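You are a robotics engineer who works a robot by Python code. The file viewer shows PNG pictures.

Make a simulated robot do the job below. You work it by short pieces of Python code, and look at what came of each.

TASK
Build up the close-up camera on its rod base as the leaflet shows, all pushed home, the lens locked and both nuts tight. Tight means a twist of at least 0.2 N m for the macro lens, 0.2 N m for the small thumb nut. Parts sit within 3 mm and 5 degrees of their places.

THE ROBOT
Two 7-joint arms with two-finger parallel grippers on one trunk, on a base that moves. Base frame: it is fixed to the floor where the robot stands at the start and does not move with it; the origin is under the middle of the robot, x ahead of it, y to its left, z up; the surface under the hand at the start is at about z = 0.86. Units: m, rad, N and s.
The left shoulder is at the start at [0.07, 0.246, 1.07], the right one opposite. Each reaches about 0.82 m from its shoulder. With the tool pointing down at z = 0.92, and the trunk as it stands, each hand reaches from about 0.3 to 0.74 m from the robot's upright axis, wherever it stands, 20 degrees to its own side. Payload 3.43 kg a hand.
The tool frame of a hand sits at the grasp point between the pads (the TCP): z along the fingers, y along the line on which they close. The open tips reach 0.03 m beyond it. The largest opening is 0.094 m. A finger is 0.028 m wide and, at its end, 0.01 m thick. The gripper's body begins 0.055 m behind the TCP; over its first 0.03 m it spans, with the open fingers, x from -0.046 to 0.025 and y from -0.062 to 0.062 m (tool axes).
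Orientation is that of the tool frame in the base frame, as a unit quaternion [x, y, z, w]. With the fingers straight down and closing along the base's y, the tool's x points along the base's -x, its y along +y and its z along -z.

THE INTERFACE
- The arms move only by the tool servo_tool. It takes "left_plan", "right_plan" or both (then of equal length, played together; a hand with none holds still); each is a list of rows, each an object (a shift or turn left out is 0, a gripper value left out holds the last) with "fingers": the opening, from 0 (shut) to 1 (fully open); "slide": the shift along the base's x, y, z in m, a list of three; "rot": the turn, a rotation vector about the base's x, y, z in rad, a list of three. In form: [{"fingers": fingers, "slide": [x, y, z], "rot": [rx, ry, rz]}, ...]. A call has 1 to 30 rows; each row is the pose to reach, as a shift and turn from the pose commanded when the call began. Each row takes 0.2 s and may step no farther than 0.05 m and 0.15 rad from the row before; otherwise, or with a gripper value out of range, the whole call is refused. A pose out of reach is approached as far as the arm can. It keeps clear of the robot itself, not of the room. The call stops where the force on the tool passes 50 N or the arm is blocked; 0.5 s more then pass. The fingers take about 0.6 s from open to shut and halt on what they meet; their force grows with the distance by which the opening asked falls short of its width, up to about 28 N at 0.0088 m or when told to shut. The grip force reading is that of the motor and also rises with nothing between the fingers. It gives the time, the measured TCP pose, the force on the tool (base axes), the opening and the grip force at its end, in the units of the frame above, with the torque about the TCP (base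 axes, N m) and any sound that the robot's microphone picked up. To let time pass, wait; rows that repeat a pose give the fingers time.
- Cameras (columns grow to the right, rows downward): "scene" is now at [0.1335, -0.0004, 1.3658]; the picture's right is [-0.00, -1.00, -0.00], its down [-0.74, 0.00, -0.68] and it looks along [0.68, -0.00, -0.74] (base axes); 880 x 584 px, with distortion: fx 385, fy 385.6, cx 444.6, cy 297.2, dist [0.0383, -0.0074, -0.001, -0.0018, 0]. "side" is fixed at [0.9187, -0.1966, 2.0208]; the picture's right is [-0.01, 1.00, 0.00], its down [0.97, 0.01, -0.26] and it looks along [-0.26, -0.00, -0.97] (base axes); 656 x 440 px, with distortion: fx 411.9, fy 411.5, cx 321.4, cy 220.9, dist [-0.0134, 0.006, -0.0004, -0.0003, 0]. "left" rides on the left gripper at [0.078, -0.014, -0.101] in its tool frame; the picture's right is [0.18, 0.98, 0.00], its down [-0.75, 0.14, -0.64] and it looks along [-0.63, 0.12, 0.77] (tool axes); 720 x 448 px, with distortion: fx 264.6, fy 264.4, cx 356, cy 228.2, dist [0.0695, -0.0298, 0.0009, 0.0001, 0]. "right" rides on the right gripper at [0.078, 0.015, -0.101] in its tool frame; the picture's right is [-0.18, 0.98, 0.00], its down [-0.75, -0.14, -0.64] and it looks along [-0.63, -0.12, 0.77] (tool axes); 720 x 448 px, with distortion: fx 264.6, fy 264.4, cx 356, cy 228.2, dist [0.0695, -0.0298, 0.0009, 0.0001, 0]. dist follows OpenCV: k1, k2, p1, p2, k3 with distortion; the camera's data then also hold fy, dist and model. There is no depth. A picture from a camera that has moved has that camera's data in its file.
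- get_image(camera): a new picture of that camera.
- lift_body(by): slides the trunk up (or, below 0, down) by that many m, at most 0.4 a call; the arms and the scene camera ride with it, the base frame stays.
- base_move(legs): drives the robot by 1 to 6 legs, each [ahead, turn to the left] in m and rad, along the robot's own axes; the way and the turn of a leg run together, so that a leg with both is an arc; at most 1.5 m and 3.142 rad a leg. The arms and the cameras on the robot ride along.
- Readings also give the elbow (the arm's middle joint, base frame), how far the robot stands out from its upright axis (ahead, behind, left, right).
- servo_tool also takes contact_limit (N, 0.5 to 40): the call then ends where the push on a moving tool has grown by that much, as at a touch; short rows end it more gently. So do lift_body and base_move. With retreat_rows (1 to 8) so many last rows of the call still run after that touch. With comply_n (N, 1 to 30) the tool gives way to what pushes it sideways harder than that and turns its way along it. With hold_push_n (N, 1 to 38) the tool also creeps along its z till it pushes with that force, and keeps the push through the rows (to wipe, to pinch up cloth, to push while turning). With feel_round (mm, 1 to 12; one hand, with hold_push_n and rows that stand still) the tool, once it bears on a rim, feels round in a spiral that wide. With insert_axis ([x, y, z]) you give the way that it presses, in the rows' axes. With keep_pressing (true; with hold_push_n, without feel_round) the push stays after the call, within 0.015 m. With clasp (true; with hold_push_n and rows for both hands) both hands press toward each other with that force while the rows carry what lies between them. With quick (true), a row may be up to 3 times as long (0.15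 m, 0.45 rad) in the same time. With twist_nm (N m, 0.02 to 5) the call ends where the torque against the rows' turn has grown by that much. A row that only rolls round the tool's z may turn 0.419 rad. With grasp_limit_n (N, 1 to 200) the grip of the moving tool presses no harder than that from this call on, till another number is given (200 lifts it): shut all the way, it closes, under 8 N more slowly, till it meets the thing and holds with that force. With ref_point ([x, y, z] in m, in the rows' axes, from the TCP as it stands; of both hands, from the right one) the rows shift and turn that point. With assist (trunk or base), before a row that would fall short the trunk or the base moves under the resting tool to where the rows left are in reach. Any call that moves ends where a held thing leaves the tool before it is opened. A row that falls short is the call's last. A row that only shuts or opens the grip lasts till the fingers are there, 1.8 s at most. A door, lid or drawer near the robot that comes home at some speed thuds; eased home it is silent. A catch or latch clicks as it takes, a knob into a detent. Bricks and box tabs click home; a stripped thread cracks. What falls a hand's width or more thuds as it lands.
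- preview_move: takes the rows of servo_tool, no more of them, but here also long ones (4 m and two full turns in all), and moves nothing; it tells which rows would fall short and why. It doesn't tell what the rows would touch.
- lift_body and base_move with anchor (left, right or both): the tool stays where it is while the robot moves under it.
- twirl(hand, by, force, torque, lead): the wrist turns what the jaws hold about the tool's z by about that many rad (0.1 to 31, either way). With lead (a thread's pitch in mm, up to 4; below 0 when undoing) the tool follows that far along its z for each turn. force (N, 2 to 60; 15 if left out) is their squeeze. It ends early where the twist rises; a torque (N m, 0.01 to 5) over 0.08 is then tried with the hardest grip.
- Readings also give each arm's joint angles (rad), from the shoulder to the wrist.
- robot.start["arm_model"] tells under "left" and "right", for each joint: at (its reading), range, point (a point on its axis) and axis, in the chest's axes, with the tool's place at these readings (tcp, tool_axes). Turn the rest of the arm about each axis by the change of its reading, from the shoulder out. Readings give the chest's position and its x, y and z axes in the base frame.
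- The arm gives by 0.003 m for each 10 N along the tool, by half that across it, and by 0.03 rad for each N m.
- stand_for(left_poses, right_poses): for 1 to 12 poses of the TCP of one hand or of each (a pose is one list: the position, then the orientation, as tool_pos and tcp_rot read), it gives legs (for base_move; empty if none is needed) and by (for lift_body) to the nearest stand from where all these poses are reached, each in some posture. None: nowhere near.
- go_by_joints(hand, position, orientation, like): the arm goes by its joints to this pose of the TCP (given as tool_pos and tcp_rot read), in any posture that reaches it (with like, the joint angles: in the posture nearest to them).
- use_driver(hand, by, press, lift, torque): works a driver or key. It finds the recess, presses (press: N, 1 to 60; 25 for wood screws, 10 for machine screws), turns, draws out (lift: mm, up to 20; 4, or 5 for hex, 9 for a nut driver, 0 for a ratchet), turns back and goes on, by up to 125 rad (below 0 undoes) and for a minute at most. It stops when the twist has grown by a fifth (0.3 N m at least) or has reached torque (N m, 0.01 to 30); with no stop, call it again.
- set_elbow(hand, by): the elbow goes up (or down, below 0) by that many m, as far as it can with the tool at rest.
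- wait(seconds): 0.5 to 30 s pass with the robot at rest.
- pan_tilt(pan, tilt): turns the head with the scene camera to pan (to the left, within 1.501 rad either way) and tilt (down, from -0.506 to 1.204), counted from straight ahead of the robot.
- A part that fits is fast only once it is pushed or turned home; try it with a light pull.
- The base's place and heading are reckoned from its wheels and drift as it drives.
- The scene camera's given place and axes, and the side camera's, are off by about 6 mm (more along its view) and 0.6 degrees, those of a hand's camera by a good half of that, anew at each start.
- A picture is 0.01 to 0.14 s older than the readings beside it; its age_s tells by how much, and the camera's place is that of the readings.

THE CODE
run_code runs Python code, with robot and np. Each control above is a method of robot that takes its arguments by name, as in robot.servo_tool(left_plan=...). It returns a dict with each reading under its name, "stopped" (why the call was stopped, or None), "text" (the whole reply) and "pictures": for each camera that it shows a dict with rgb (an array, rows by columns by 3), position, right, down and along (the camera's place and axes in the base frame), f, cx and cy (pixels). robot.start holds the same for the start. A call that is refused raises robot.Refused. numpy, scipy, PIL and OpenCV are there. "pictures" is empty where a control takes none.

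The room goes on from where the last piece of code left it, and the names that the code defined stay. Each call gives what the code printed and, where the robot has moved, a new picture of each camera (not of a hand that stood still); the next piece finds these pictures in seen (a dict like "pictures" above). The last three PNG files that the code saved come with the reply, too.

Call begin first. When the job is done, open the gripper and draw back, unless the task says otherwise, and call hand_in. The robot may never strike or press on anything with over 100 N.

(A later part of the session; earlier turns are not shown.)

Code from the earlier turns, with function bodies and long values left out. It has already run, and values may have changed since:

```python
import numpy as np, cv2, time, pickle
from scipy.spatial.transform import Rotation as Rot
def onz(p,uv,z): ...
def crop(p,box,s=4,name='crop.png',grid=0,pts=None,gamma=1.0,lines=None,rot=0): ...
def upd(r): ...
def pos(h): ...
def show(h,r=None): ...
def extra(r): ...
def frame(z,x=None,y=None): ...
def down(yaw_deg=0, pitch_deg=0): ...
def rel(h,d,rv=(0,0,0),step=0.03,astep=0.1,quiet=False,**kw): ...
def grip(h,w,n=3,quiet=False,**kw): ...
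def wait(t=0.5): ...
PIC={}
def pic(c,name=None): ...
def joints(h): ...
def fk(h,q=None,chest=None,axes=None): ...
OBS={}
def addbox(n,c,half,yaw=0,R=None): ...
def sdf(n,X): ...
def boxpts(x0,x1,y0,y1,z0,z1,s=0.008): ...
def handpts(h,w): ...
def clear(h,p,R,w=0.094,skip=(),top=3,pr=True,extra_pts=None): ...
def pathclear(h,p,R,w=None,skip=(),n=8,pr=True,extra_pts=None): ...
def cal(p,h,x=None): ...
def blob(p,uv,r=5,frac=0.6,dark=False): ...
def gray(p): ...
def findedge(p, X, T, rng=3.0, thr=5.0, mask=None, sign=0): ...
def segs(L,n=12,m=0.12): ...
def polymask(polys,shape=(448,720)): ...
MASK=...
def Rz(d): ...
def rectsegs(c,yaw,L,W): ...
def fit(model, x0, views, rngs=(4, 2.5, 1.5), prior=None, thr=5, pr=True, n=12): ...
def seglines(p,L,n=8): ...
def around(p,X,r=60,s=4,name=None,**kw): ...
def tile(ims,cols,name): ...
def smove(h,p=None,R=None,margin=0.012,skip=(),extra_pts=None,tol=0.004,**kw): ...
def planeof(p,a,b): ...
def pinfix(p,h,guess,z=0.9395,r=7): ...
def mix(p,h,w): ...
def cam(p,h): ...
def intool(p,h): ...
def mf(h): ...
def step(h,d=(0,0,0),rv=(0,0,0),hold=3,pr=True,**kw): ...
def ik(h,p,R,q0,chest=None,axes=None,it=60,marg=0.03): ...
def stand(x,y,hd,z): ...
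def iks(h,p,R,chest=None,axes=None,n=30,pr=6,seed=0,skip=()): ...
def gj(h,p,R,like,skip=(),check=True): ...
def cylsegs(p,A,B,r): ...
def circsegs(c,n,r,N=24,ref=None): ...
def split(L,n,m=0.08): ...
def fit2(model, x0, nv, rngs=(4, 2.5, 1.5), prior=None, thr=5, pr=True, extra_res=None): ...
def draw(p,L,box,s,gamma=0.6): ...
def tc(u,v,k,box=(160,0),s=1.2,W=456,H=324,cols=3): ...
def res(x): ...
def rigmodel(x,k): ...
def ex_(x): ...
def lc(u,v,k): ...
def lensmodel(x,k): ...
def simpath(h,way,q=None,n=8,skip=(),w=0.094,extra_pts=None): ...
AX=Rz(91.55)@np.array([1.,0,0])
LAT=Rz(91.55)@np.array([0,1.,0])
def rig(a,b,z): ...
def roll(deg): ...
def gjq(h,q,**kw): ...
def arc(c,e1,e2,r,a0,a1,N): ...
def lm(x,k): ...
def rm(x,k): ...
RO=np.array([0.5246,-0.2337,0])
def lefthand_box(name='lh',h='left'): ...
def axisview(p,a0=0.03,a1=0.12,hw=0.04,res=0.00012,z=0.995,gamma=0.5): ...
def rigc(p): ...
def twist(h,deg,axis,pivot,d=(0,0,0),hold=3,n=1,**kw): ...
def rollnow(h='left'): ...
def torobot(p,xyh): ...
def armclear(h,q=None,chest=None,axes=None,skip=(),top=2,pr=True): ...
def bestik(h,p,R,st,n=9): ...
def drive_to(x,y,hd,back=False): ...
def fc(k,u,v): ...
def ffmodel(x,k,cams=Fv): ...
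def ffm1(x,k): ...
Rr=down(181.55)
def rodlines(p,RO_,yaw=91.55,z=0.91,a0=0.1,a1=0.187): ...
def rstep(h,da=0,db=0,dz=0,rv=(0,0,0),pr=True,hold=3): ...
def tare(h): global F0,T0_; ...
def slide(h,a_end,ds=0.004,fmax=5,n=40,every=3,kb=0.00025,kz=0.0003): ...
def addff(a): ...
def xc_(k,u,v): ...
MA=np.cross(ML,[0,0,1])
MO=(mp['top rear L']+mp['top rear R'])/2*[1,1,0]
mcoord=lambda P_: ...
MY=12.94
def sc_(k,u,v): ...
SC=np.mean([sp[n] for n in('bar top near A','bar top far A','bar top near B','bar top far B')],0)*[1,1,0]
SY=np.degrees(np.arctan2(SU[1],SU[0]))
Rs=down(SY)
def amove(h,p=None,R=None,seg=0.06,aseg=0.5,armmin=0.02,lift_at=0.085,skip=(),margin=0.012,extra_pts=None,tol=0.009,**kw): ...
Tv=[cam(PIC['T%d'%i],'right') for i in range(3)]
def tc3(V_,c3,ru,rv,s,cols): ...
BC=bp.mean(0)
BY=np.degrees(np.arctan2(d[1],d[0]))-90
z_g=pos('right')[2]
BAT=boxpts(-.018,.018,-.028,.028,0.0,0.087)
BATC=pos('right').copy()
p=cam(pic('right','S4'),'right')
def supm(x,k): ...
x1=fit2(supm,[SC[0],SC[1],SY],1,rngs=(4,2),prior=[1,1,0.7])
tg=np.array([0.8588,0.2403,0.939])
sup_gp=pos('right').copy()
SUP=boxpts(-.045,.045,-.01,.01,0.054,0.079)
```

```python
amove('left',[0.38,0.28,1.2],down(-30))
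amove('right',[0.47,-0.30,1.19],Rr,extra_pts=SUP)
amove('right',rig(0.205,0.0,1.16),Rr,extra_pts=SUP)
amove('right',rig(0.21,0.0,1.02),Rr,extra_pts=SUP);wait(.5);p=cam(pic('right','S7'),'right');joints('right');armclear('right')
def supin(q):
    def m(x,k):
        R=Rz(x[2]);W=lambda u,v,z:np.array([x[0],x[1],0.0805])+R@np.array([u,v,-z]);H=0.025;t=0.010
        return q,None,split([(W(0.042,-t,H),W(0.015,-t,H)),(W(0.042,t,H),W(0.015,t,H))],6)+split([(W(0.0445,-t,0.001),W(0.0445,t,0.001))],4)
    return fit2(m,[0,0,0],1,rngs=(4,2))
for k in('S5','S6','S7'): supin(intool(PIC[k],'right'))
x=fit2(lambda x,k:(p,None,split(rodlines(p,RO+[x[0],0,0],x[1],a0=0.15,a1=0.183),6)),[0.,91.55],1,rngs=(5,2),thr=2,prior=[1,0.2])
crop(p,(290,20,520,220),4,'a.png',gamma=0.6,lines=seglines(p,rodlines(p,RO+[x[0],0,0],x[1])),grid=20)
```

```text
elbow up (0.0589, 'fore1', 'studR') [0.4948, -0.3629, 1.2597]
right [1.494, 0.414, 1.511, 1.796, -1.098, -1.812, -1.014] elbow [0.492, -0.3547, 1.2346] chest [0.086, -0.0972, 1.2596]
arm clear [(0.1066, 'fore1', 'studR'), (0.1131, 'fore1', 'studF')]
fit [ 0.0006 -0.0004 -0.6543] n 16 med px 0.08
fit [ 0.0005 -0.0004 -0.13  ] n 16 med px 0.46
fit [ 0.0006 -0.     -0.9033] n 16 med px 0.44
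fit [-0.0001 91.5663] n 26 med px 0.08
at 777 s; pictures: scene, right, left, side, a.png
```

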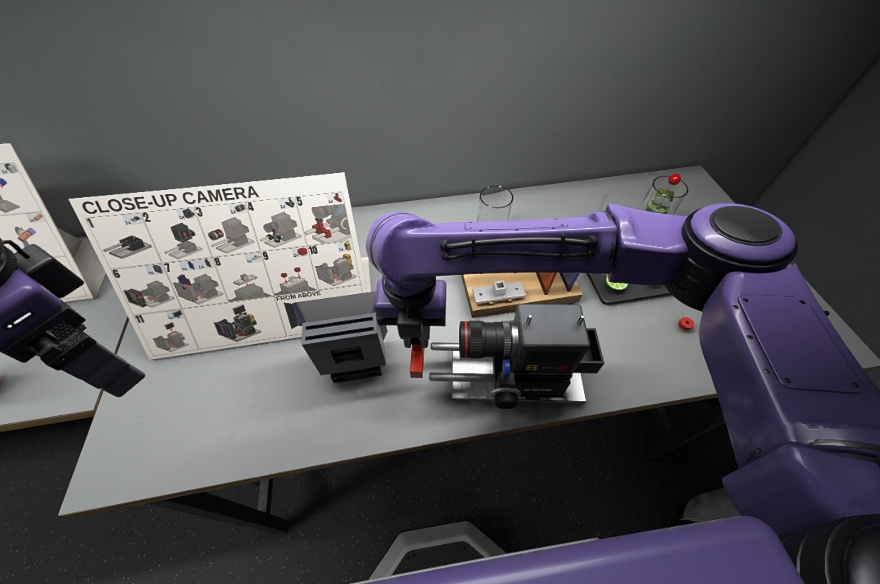

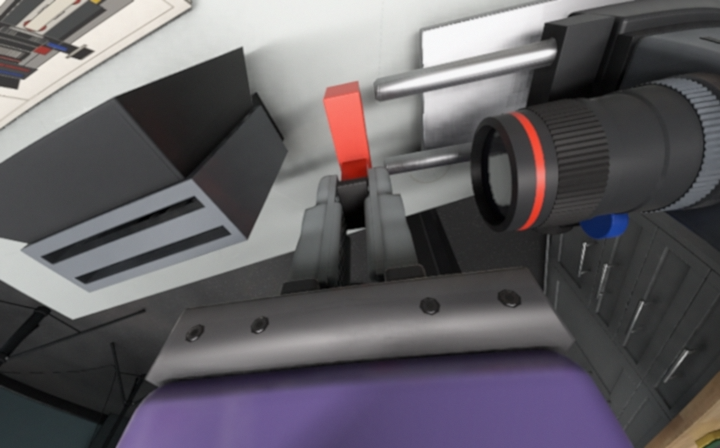

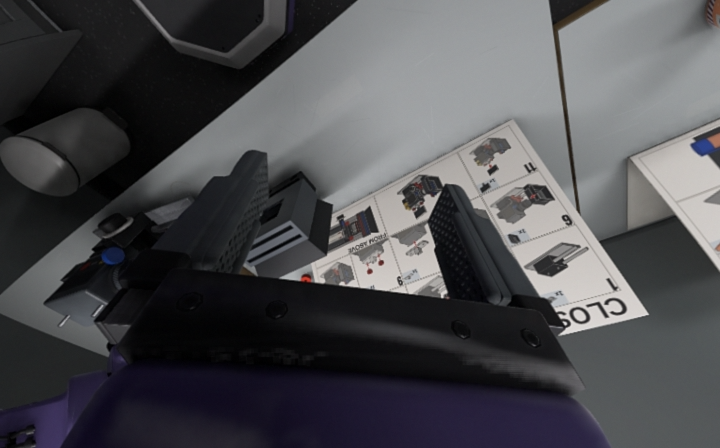

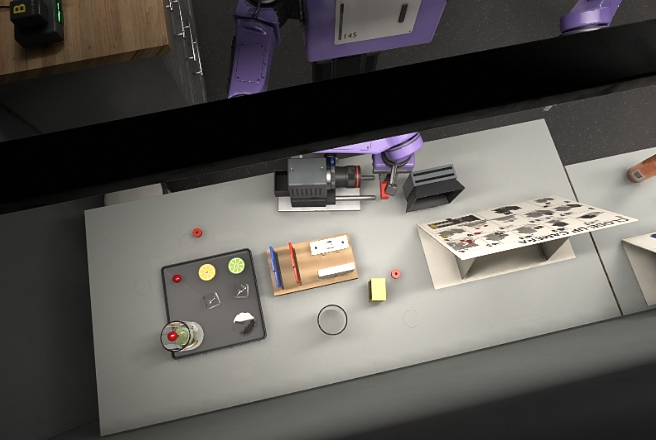

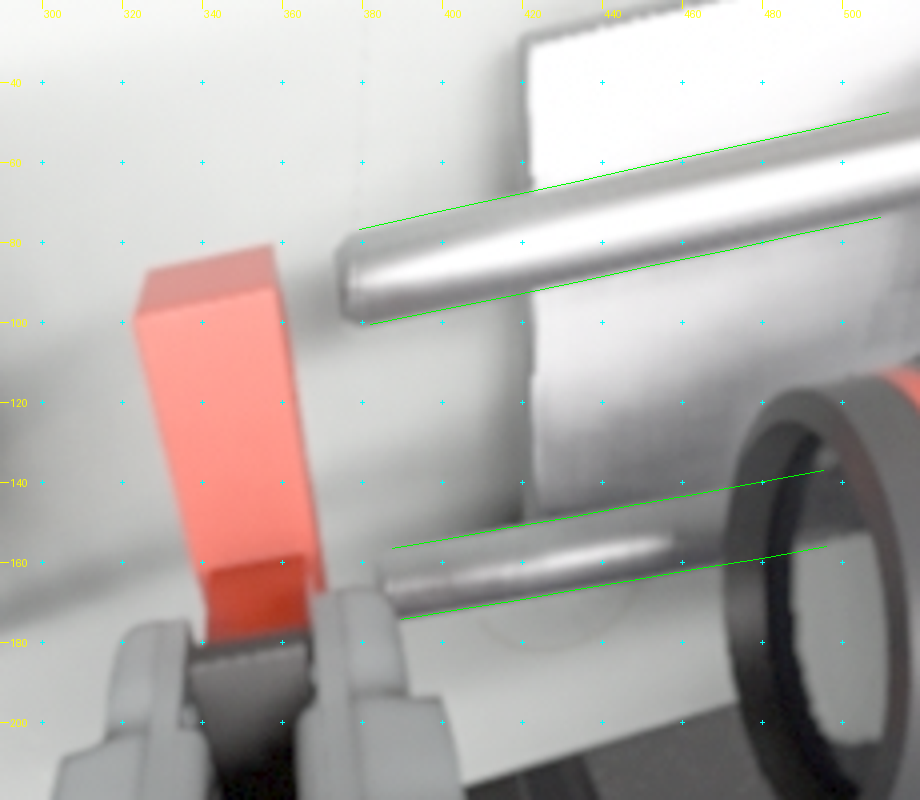

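```python
RO=RO+AX*0.0035
def rigboxes():
    for n,c,hf in[('body',rig(0,0,0.988),[0.05,0.04,0.058]),('pocket',rig(-0.07,0,0.97),[0.02,0.032,0.03]),('mount',rig(0.055,0,0.995),[0.006,0.032,0.032]),('studF',rig(0.038,0,1.055),[0.003,0.003,0.011]),('studR',rig(-0.038,0,1.055),[0.003,0.003,0.011]),('lens',rig(0.098,0,0.995),[0.04,0.031,0.031]),('block',rig(0,0,0.90),[0.05,0.045,0.031]),('plate',rig(0.025,0,0.865),[0.118,0.058,0.006]),('rodN',rig(0.118,0.03,0.91),[0.069,0.0075,0.0075]),('rodF',rig(0.118,-0.03,0.91),[0.069,0.0075,0.0075])]: addbox(n,c,hf,91.55)
    addff(0.0615);OBS.pop('rods',None)
rigboxes()
amove('right',rig(0.206,0.0006,0.9775),Rr,extra_pts=SUP,margin=0.004,step=0.008,contact_limit=3);tare('right')
for i in range(4): rstep('right',-0.0015)
```

```text
elbow up (0.0742, 'fore1', 'studR') [0.494, -0.3488, 1.2945]
tare [ 0.1   0.1  -1.08] [-0.017 -0.007  0.017]
[206.   -0.1 978. ] F [0.  0.3 0.4] T [0.02 0.   0.01] 
[204.5   1.3 977.2] F [-0.1  0.4  0. ] T [ 0.03  0.01 -0.01] 
[204.3   0.9 976.6] F [ 0.1  0.3 -0.1] T [ 0.01 -0.01 -0.03] 
[201.6   1.9 977.9] F [-0.2  0.   0.1] T [ 0.01 -0.04  0.  ]
at 786 s; pictures: scene, right, side
```

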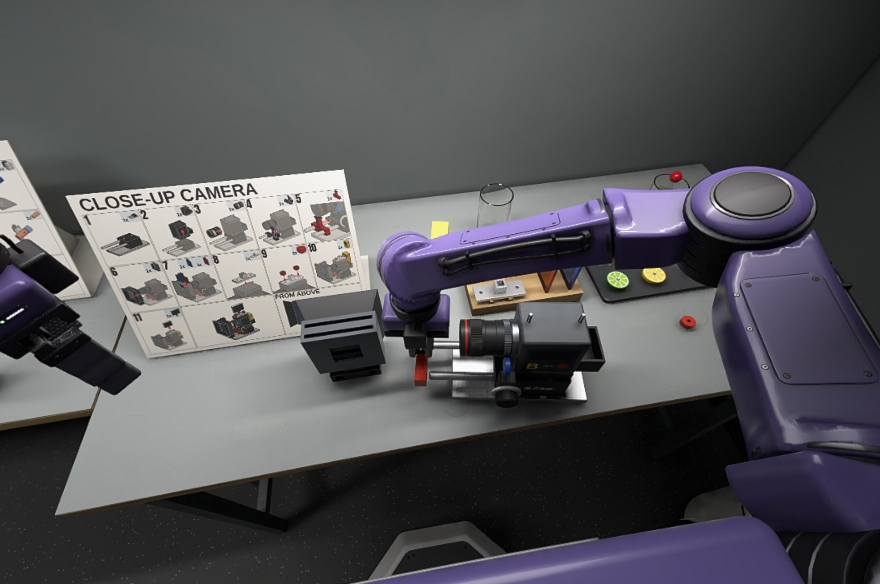

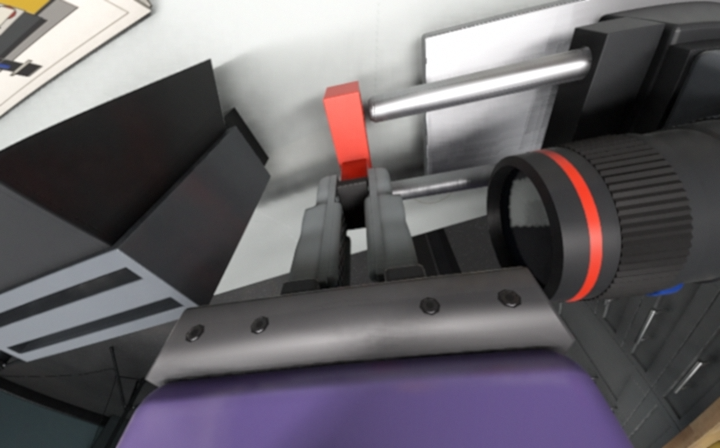

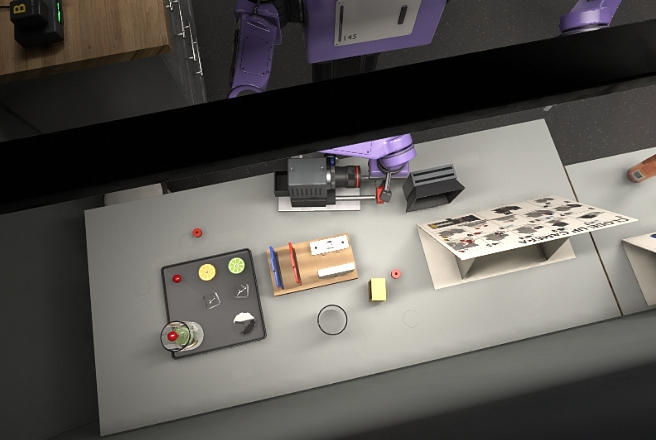

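```python
rstep('right',-0.002,-0.0004,0.0002)
for i in range(14):
    f=rstep('right',-0.001)
    if np.linalg.norm(f)>2.5: break
```

```text
[198.9   0.2 977.4] F [ 0.1 -0.3  0.2] T [-0.02 -0.03 -0.03] 
[197.6   1.  978.3] F [-0.1  0.3 -0.1] T [ 0.02 -0.04 -0.04] 
[197.8  -1.3 978.2] F [ 0.1 -0.   0.1] T [-0.02 -0.04 -0.04] 
[196.3   1.5 977.3] F [-0.1  0.4  0.3] T [ 0.01 -0.01 -0.06] 
[195.5  -0.3 978.7] F [ 0.  -0.  -0.1] T [-0.    0.   -0.05] 
[195.1  -0.5 978.8] F [ 0.9  0.1 -1.2] T [ 0.03 -0.12  0.02] 
[193.9   0.7 977.9] F [ 2.8  0.  -2.3] T [-0.05 -0.22 -0.1 ]
at 793 s; pictures: scene, right, side
```

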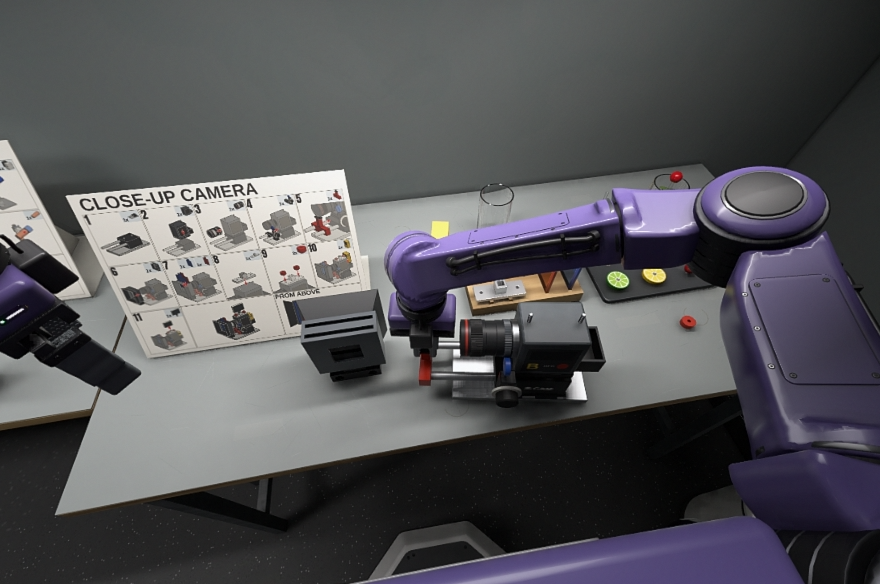

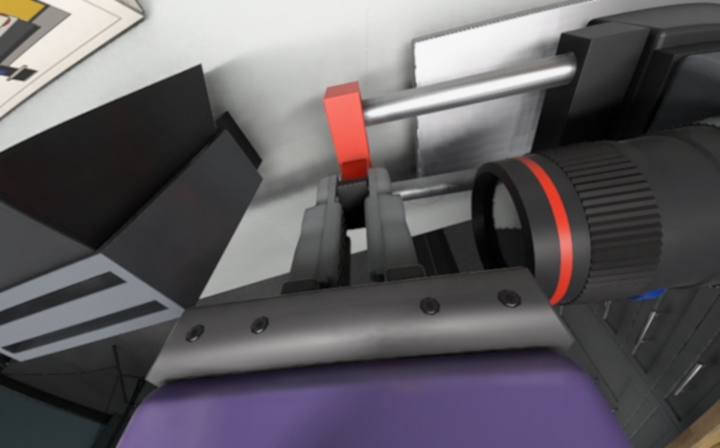

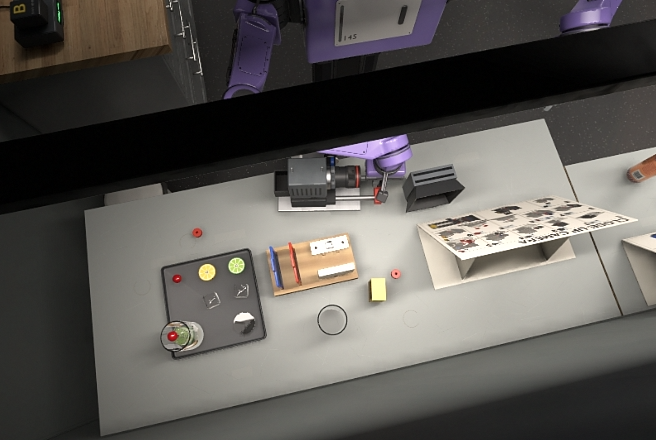

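```python
rstep('right',0.0015,0,-0.0012)
for i in range(8):
    f=rstep('right',-0.0012)
    if np.linalg.norm(f)>3.2: break
else:
    slide('right',0.171,ds=0.003,fmax=4,kb=0.0001,kz=0.0001,every=1)
```

```text
[194.1   0.6 977.5] F [ 0.1  0.8 -0.1] T [ 0.07  0.   -0.01] 
[193.9  -0.7 975.9] F [ 0.1  0.5 -0.1] T [ 0.02  0.   -0.01] 
[192.5   0.3 976.2] F [ 0.1 -0.1  0.4] T [-0.02 -0.04  0.  ] 
[191.6   1.9 977.5] F [-0.4  0.3  0.3] T [-0.02 -0.07 -0.02] 
[190.5   0.9 976.6] F [-0.   0.  -0.1] T [ 0.05  0.   -0.03] 
[189.5   0.1 976.2] F [-0.5  0.4 -0.1] T [ 0.01 -0.05 -0.04] 
[188.6   1.  978.3] F [0.3 0.1 0.3] T [ 0.01 -0.03 -0.03] 
[186.9   0.2 975.7] F [-0.6  0.1  0.1] T [ 0.03  0.02 -0.03] 
[185.5   1.1 976.8] F [-0.1 -0.1  0.1] T [ 0.04  0.01 -0.04] 
[181.1   1.7 976.2] F [-0.2  0.2  0.4] T [ 0.01  0.   -0.02] 
[179.8   1.  977.7] F [-0.  -0.1  0.1] T [-0.01 -0.02 -0.01] 
[175.7   0.7 977.3] F [-0.2  0.6 -0.1] T [ 0.04 -0.01 -0.06] 
[172.    0.6 976.3] F [-0.2  0.5  0.3] T [ 0.07 -0.04 -0.02] 
[172.    2.4 977.7] F [-0.2  0.2 -0.3] T [-0.02  0.    0.01] 
[170.9   0.4 976.4] F [-0.2  0.2 -0.1] T [ 0.02 -0.06 -0.02]
at 805 s; pictures: scene, right, side
```

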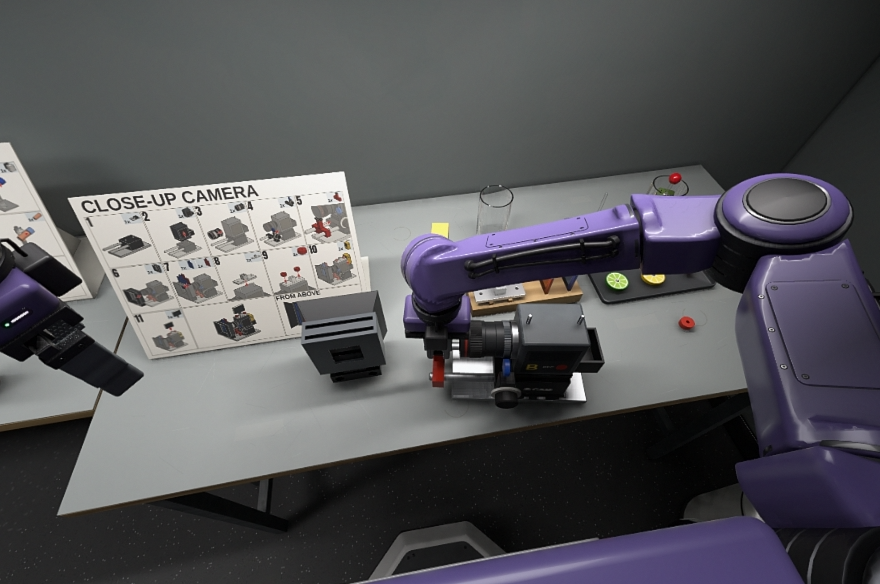

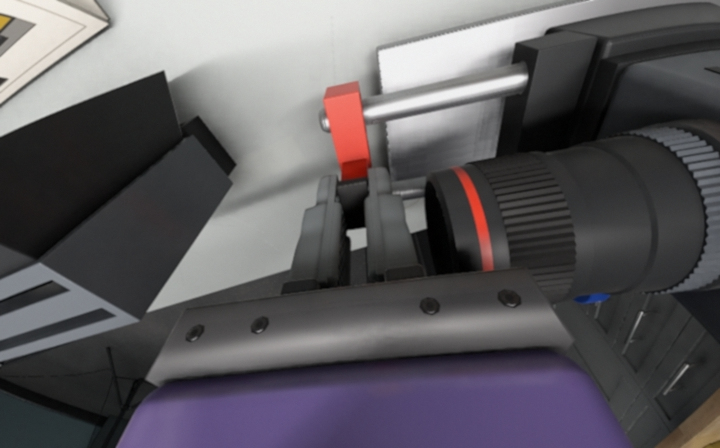

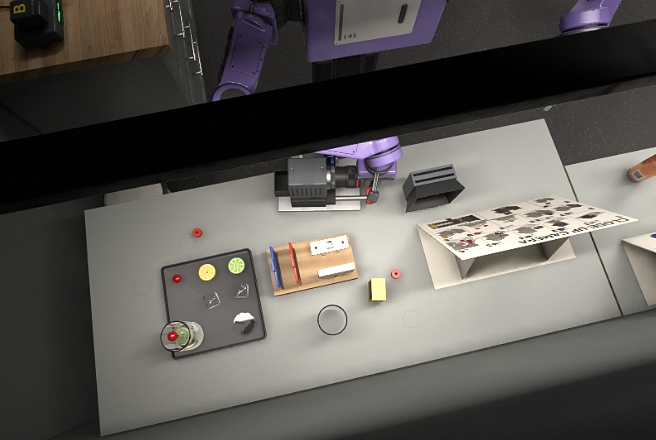

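```python
grip('right',0.023,quiet=True);a_s=rigc(pos('right'))[0]
rel('right',[0,0,0.03],step=0.008,contact_limit=3,quiet=True)
amove('right',rig(0.18,0,1.12),Rr,margin=0.004)
amove('right',[0.50,-0.36,1.17],down(120),fingers=0.05/0.094)
def addsup(a): addbox('sup',rig(a,0,0.91),[0.01,0.045,0.0127],91.55);addbox('suppost',rig(a,0,0.943),[0.008,0.015,0.021],91.55)
addsup(a_s)
def pushpose(a,th,ph,ro,zc=0.912):
    z=np.sin(np.radians(th))*(-np.cos(np.radians(ph))*AX-np.sin(np.radians(ph))*LAT)-np.cos(np.radians(th))*np.array([0,0,1.])
    R=frame(z,x=[0,0,1])*Rot.from_euler('z',ro,degrees=True);M=R.as_matrix()
    C=np.array([[sx*0.013,sy*0.009,0.03] for sx in(-1,1) for sy in(-1,1)])@M.T;d=C@AX;c=C[d<d.min()+0.001].mean(0)
    return rig(a,0,zc)-c,R
out=[]
for th in(45,50,55,60,65):
  for ph in(0,15,30):
    for ro in(0,90,180,270):
        c=min(clear('left',*pushpose(a,th,ph,ro),0.0,skip=('sup','suppost','ff'),top=1,pr=False)[0] for a in(0.19,0.16,0.13,0.094))
        out.append((c,th,ph,ro))
out.sort(reverse=True)
for o in out[:8]: print(o)
```

```text
((-0.0224, 'body', 'matte'), 60, 30, 90)
((-0.0225, 'body', 'matte'), 45, 30, 90)
((-0.0226, 'body', 'matte'), 65, 30, 90)
((-0.0226, 'body', 'matte'), 55, 30, 90)
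((-0.0226, 'body', 'matte'), 50, 30, 90)
((-0.0311, 'body', 'matte'), 45, 30, 180)
((-0.0316, 'body', 'matte'), 65, 30, 0)
((-0.0316, 'body', 'matte'), 50, 30, 180)
at 816 s; pictures: scene, right, side
```

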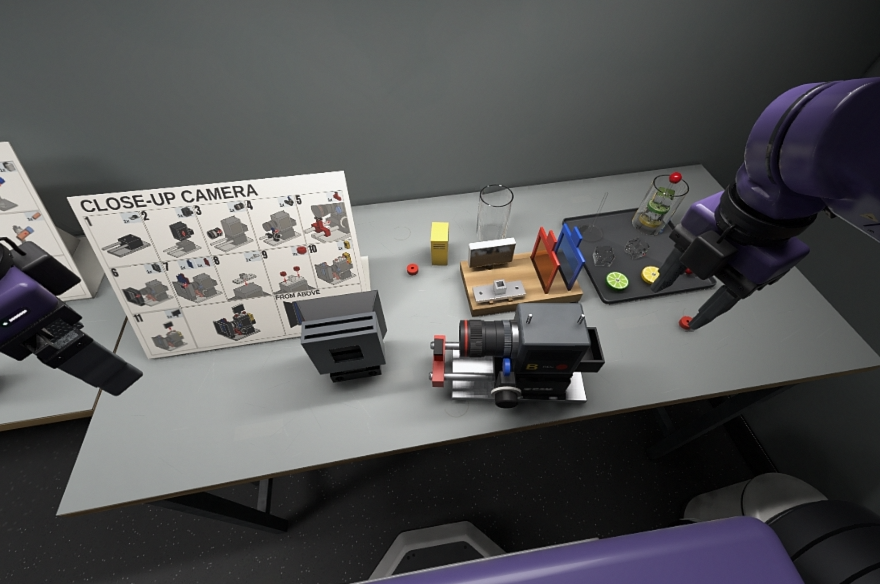

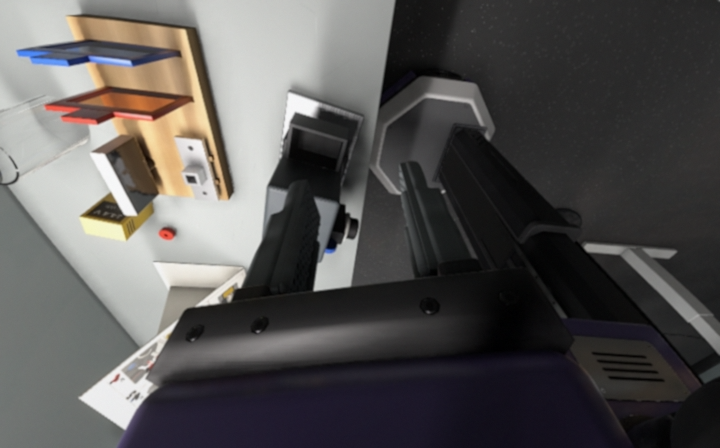

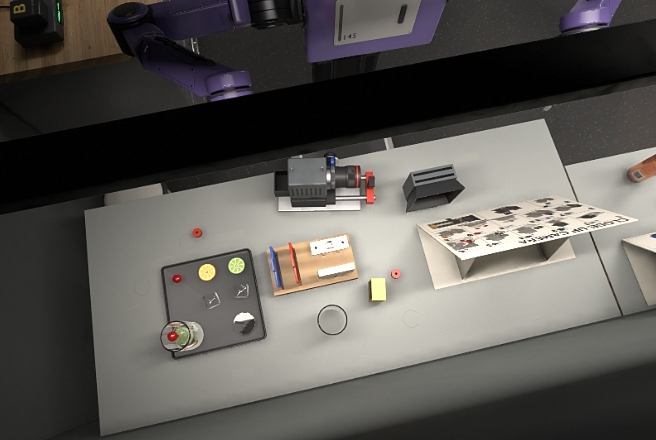

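```python
MO=MO+AX*0.003;addbox('matte',MO+MA*0.037+[0,0,0.942],[0.038,0.067,0.082],MY)
Rm=down(MY-90)
amove('left',MO+MA*0.037+[0,0,1.13],Rm);amove('left',MO+MA*0.037+[0,0,1.075],Rm);wait(.5);p=cam(pic('left','X4'),'left');joints('left')
def mbtop(p,zt=1.0135,mask=None):
    def m(x,k):
        R=Rz(x[2]);W=lambda m_,l,z:np.array([x[0],x[1],0])+R@np.array([m_,l,z])
        return p,mask,split([(W(0,0.055,zt),W(0,-0.03,zt)),(W(0.074,0.06,zt+0.009),W(0.074,-0.02,zt+0.009))],8)+split([(W(0.002,0.0575,zt),W(0.037,0.0575,zt))],5)+split([(W(0.0063,0.05,zt),W(0.0063,-0.03,zt)),(W(0.025,0.05,zt),W(0.025,-0.03,zt))],6)
    return m
m=mbtop(p,mask=MASK['left']);xm=fit2(m,[MO[0],MO[1],MY],1,rngs=(6,3,2));draw(p,m(xm,0)[2],(240,0,500,280),3,0.5).save('a.png')
```

```text
left [1.909, 0.6, 1.208, 1.803, -0.855, -1.618, 0.059] elbow [0.3125, 0.343, 1.3304] chest [0.0867, -0.0987, 1.2553]
fit [ 0.5002  0.0926 13.0291] n 33 med px 0.55
at 824 s; pictures: scene, left, side, a.png
```

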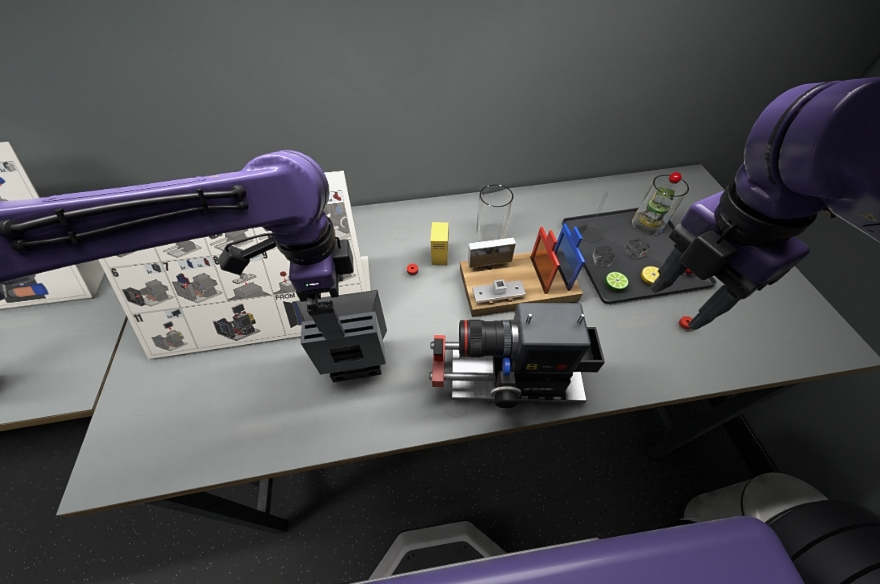

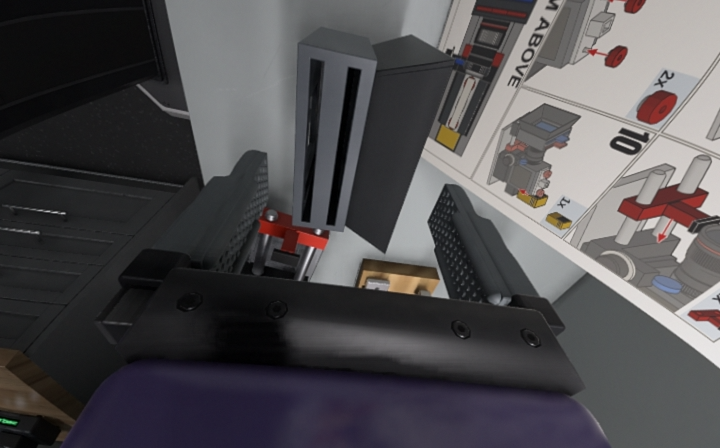

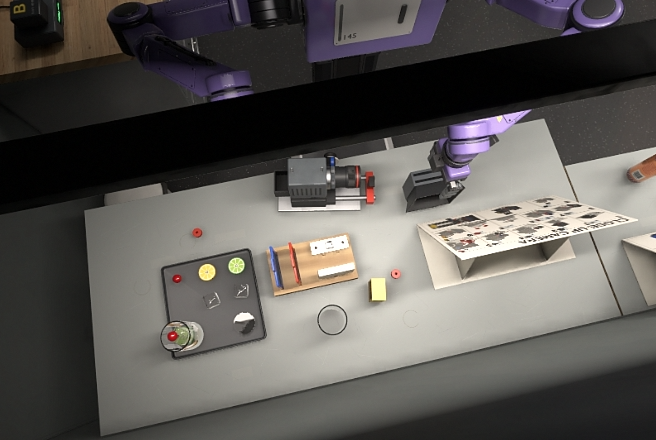

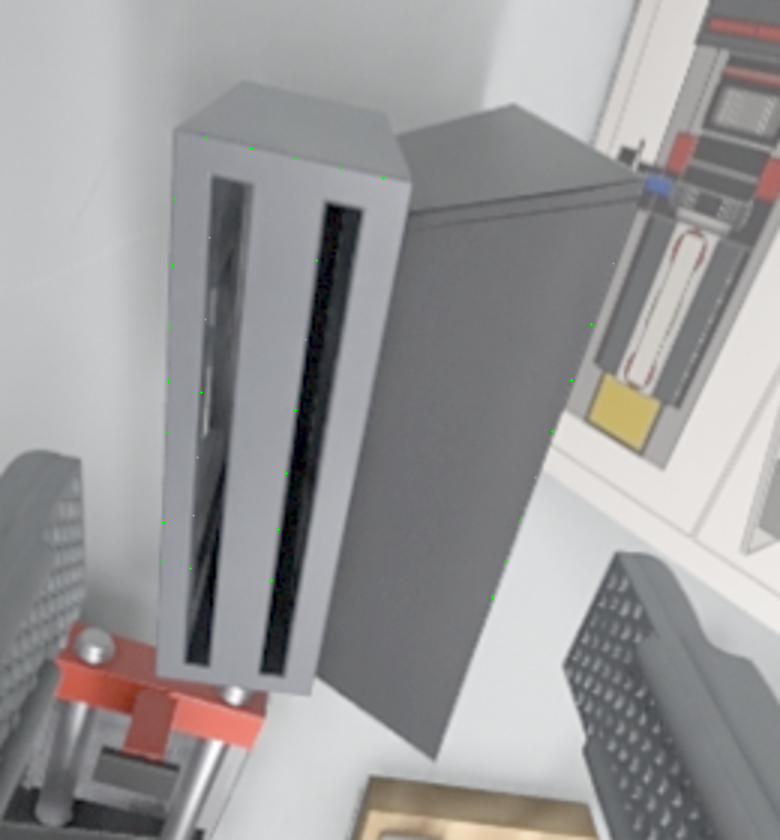

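```python
MO=np.array([xm[0],xm[1],0]);MY=xm[2];MA=Rz(MY)@[1,0,0];Rm=down(MY-90)
amove('left',MO+MA*0.0375+[0,0,1.028],Rm,margin=0.004,step=0.008,contact_limit=3);wait(.5);pic('left','X5')
grip('left',0.082,quiet=True);grip('left',0,grasp_limit_n=22);wait(.5);pic('left','X6');mb_gp=pos('left').copy();del OBS['matte']
rel('left',[-0.002,0,0.015],step=0.004,quiet=True);wait(1);show('left');print(mf('left'));pic('left','X7')
tile([crop(PIC[k],(250,0,500,290),1.8,None,gamma=0.5) for k in('X5','X6','X7')],3,'a.png')
```

```text
>> left joints allow a turn about the tool's z of: [3.316, -4.014]
left pos [0.5369 0.1017 1.0287] x [-0.229  0.973 -0.007] z [-0.001 -0.007 -1.   ] F [0.4, -0.1, -0.1] T [0.0, -0.04, -0.04] open 0.0749 grip 21.7 stop None
left pos [0.5355 0.1016 1.0428] x [-0.229  0.973 -0.007] z [-0.001 -0.007 -1.   ] F [-0.3, 0.9, -4.1] T [0.01, -0.04, 0.02] open 0.0749 grip 21.5 stop None
[ 0.01 -0.17 -3.74]
at 833 s; pictures: scene, left, side, a.png
```

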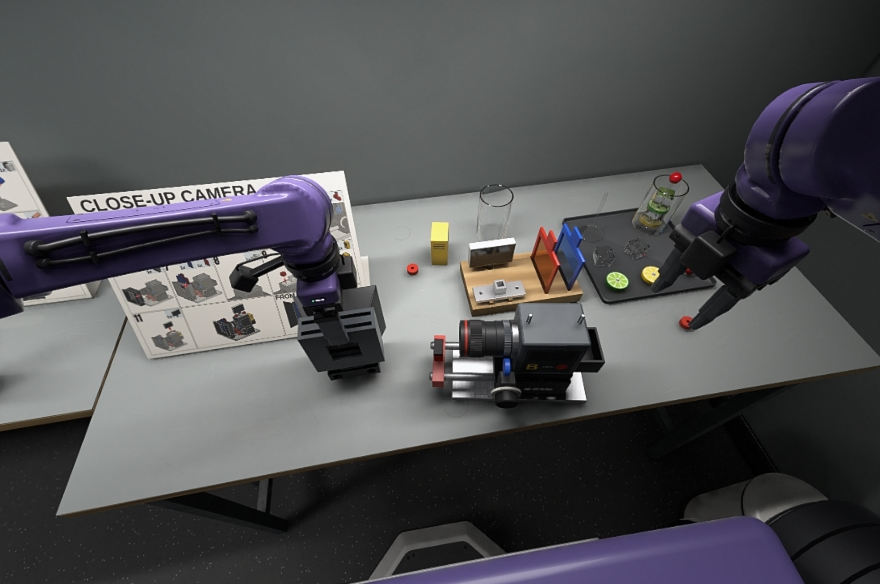

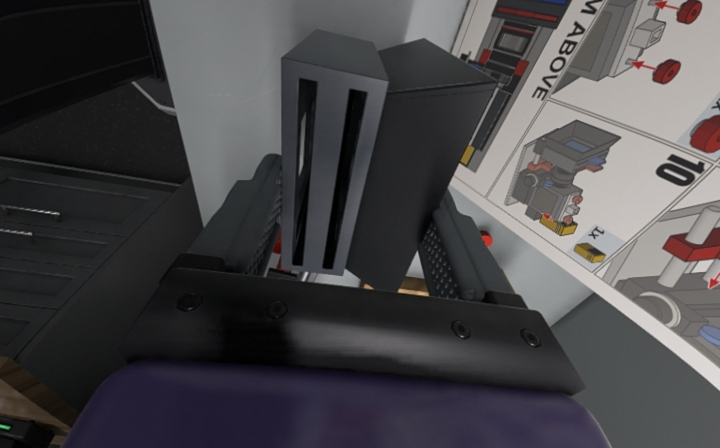

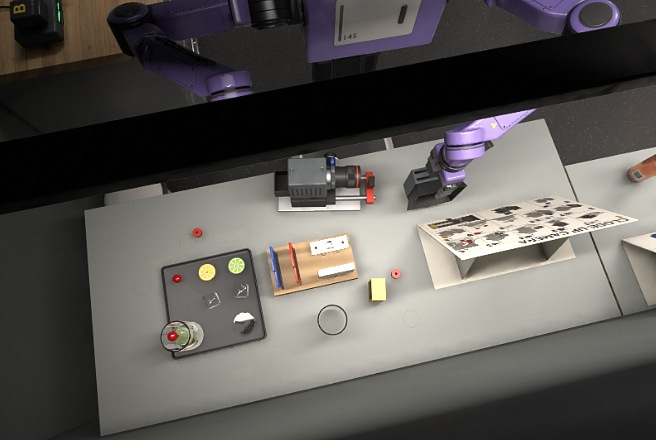

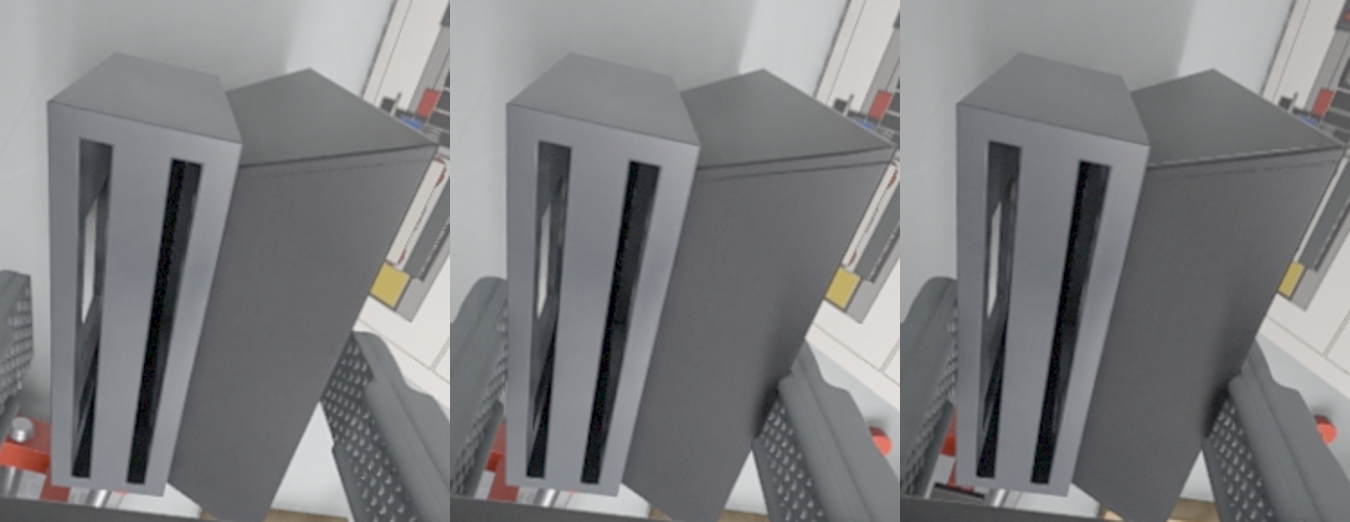

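```python
MBP=np.vstack([boxpts(-.067,.067,-.038,.038,0.005,0.14),boxpts(-.045,.045,-.038,0.002,0.14,0.169)])
amove('left',[0.47,0.16,1.055],down(-50),extra_pts=MBP)
amove('left',[0.44,0.29,1.05],down(1.55),extra_pts=MBP)
amove('left',[0.44,0.29,1.036],down(1.55),extra_pts=MBP,margin=0.002,step=0.005)
r=rel('left',[0,0,-0.012],step=0.002,contact_limit=3)
step('left',[0,0,-0.001]);MB2=pos('left').copy()
grip('left',0.094,grasp_limit_n=200)
addbox('matte',[MB2[0],MB2[1],0.942],[0.038,0.067,0.082],91.55)
amove('left',[MB2[0],MB2[1],1.10],None,margin=0.002,step=0.01)
out=[]
for th in(45,50,55,60,65):
  for ph in(0,15,30):
    for ro in(0,90,180,270):
        c=min(clear('left',*pushpose(a,th,ph,ro),0.0,skip=('sup','suppost','ff'),top=1,pr=False)[0] for a in(0.19,0.16,0.13,0.094))
        out.append((c,th,ph,ro))
out.sort(reverse=True)
for o in out[:10]: print(o)
```

```text
>> left joints allow a turn about the tool's z of: [4.014, -3.665] | stopped in row 7 (left hand): the force on the tool changed by as much as was asked; the commanded pose now lies on the row's line, as far along as the tool got
left pos [0.4403 0.2906 1.0288] x [-0.999 -0.032  0.   ] z [ 0.    -0.002 -1.   ] F [-0.9, -0.6, -1.2] T [0.0, -0.07, -0.01] open 0.0749 grip 21.7 stop stopped in row 7 (left hand): the force on the tool changed by as much as was asked; the commanded pose now lies on the row's line, as far along as the tool got
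[0.4402 0.2903 1.0288] F [-0.7 -0.6 -0.2] T [0.04, -0.05, -0.03] 0.0749
  >> left joints allow a turn about the tool's z of: [4.014, -3.665]
left pos [0.44   0.2917 1.0279] x [-0.999 -0.032 -0.002] z [ 0.002 -0.002 -1.   ] F [0.1, 0.1, -1.1] T [-0.01, 0.0, -0.01] open 0.0942 grip 0.1 stop None
((0.0075, 'finger', 'rodF'), 50, 0, 0)
((0.0067, 'body', 'lens'), 55, 0, 180)
((0.0061, 'body', 'rodF'), 55, 0, 0)
((0.0041, 'body', 'rodF'), 60, 0, 180)
((0.0033, 'finger', 'rodN'), 50, 15, 0)
((0.003, 'finger', 'lens'), 45, 0, 0)
((0.0024, 'body', 'rodF'), 60, 0, 270)
((0.0024, 'body', 'rodF'), 60, 0, 90)
((0.0022, 'body', 'rodF'), 60, 0, 0)
((0.0016, 'body', 'rodN'), 55, 15, 0)
at 846 s; pictures: scene, left, side
```

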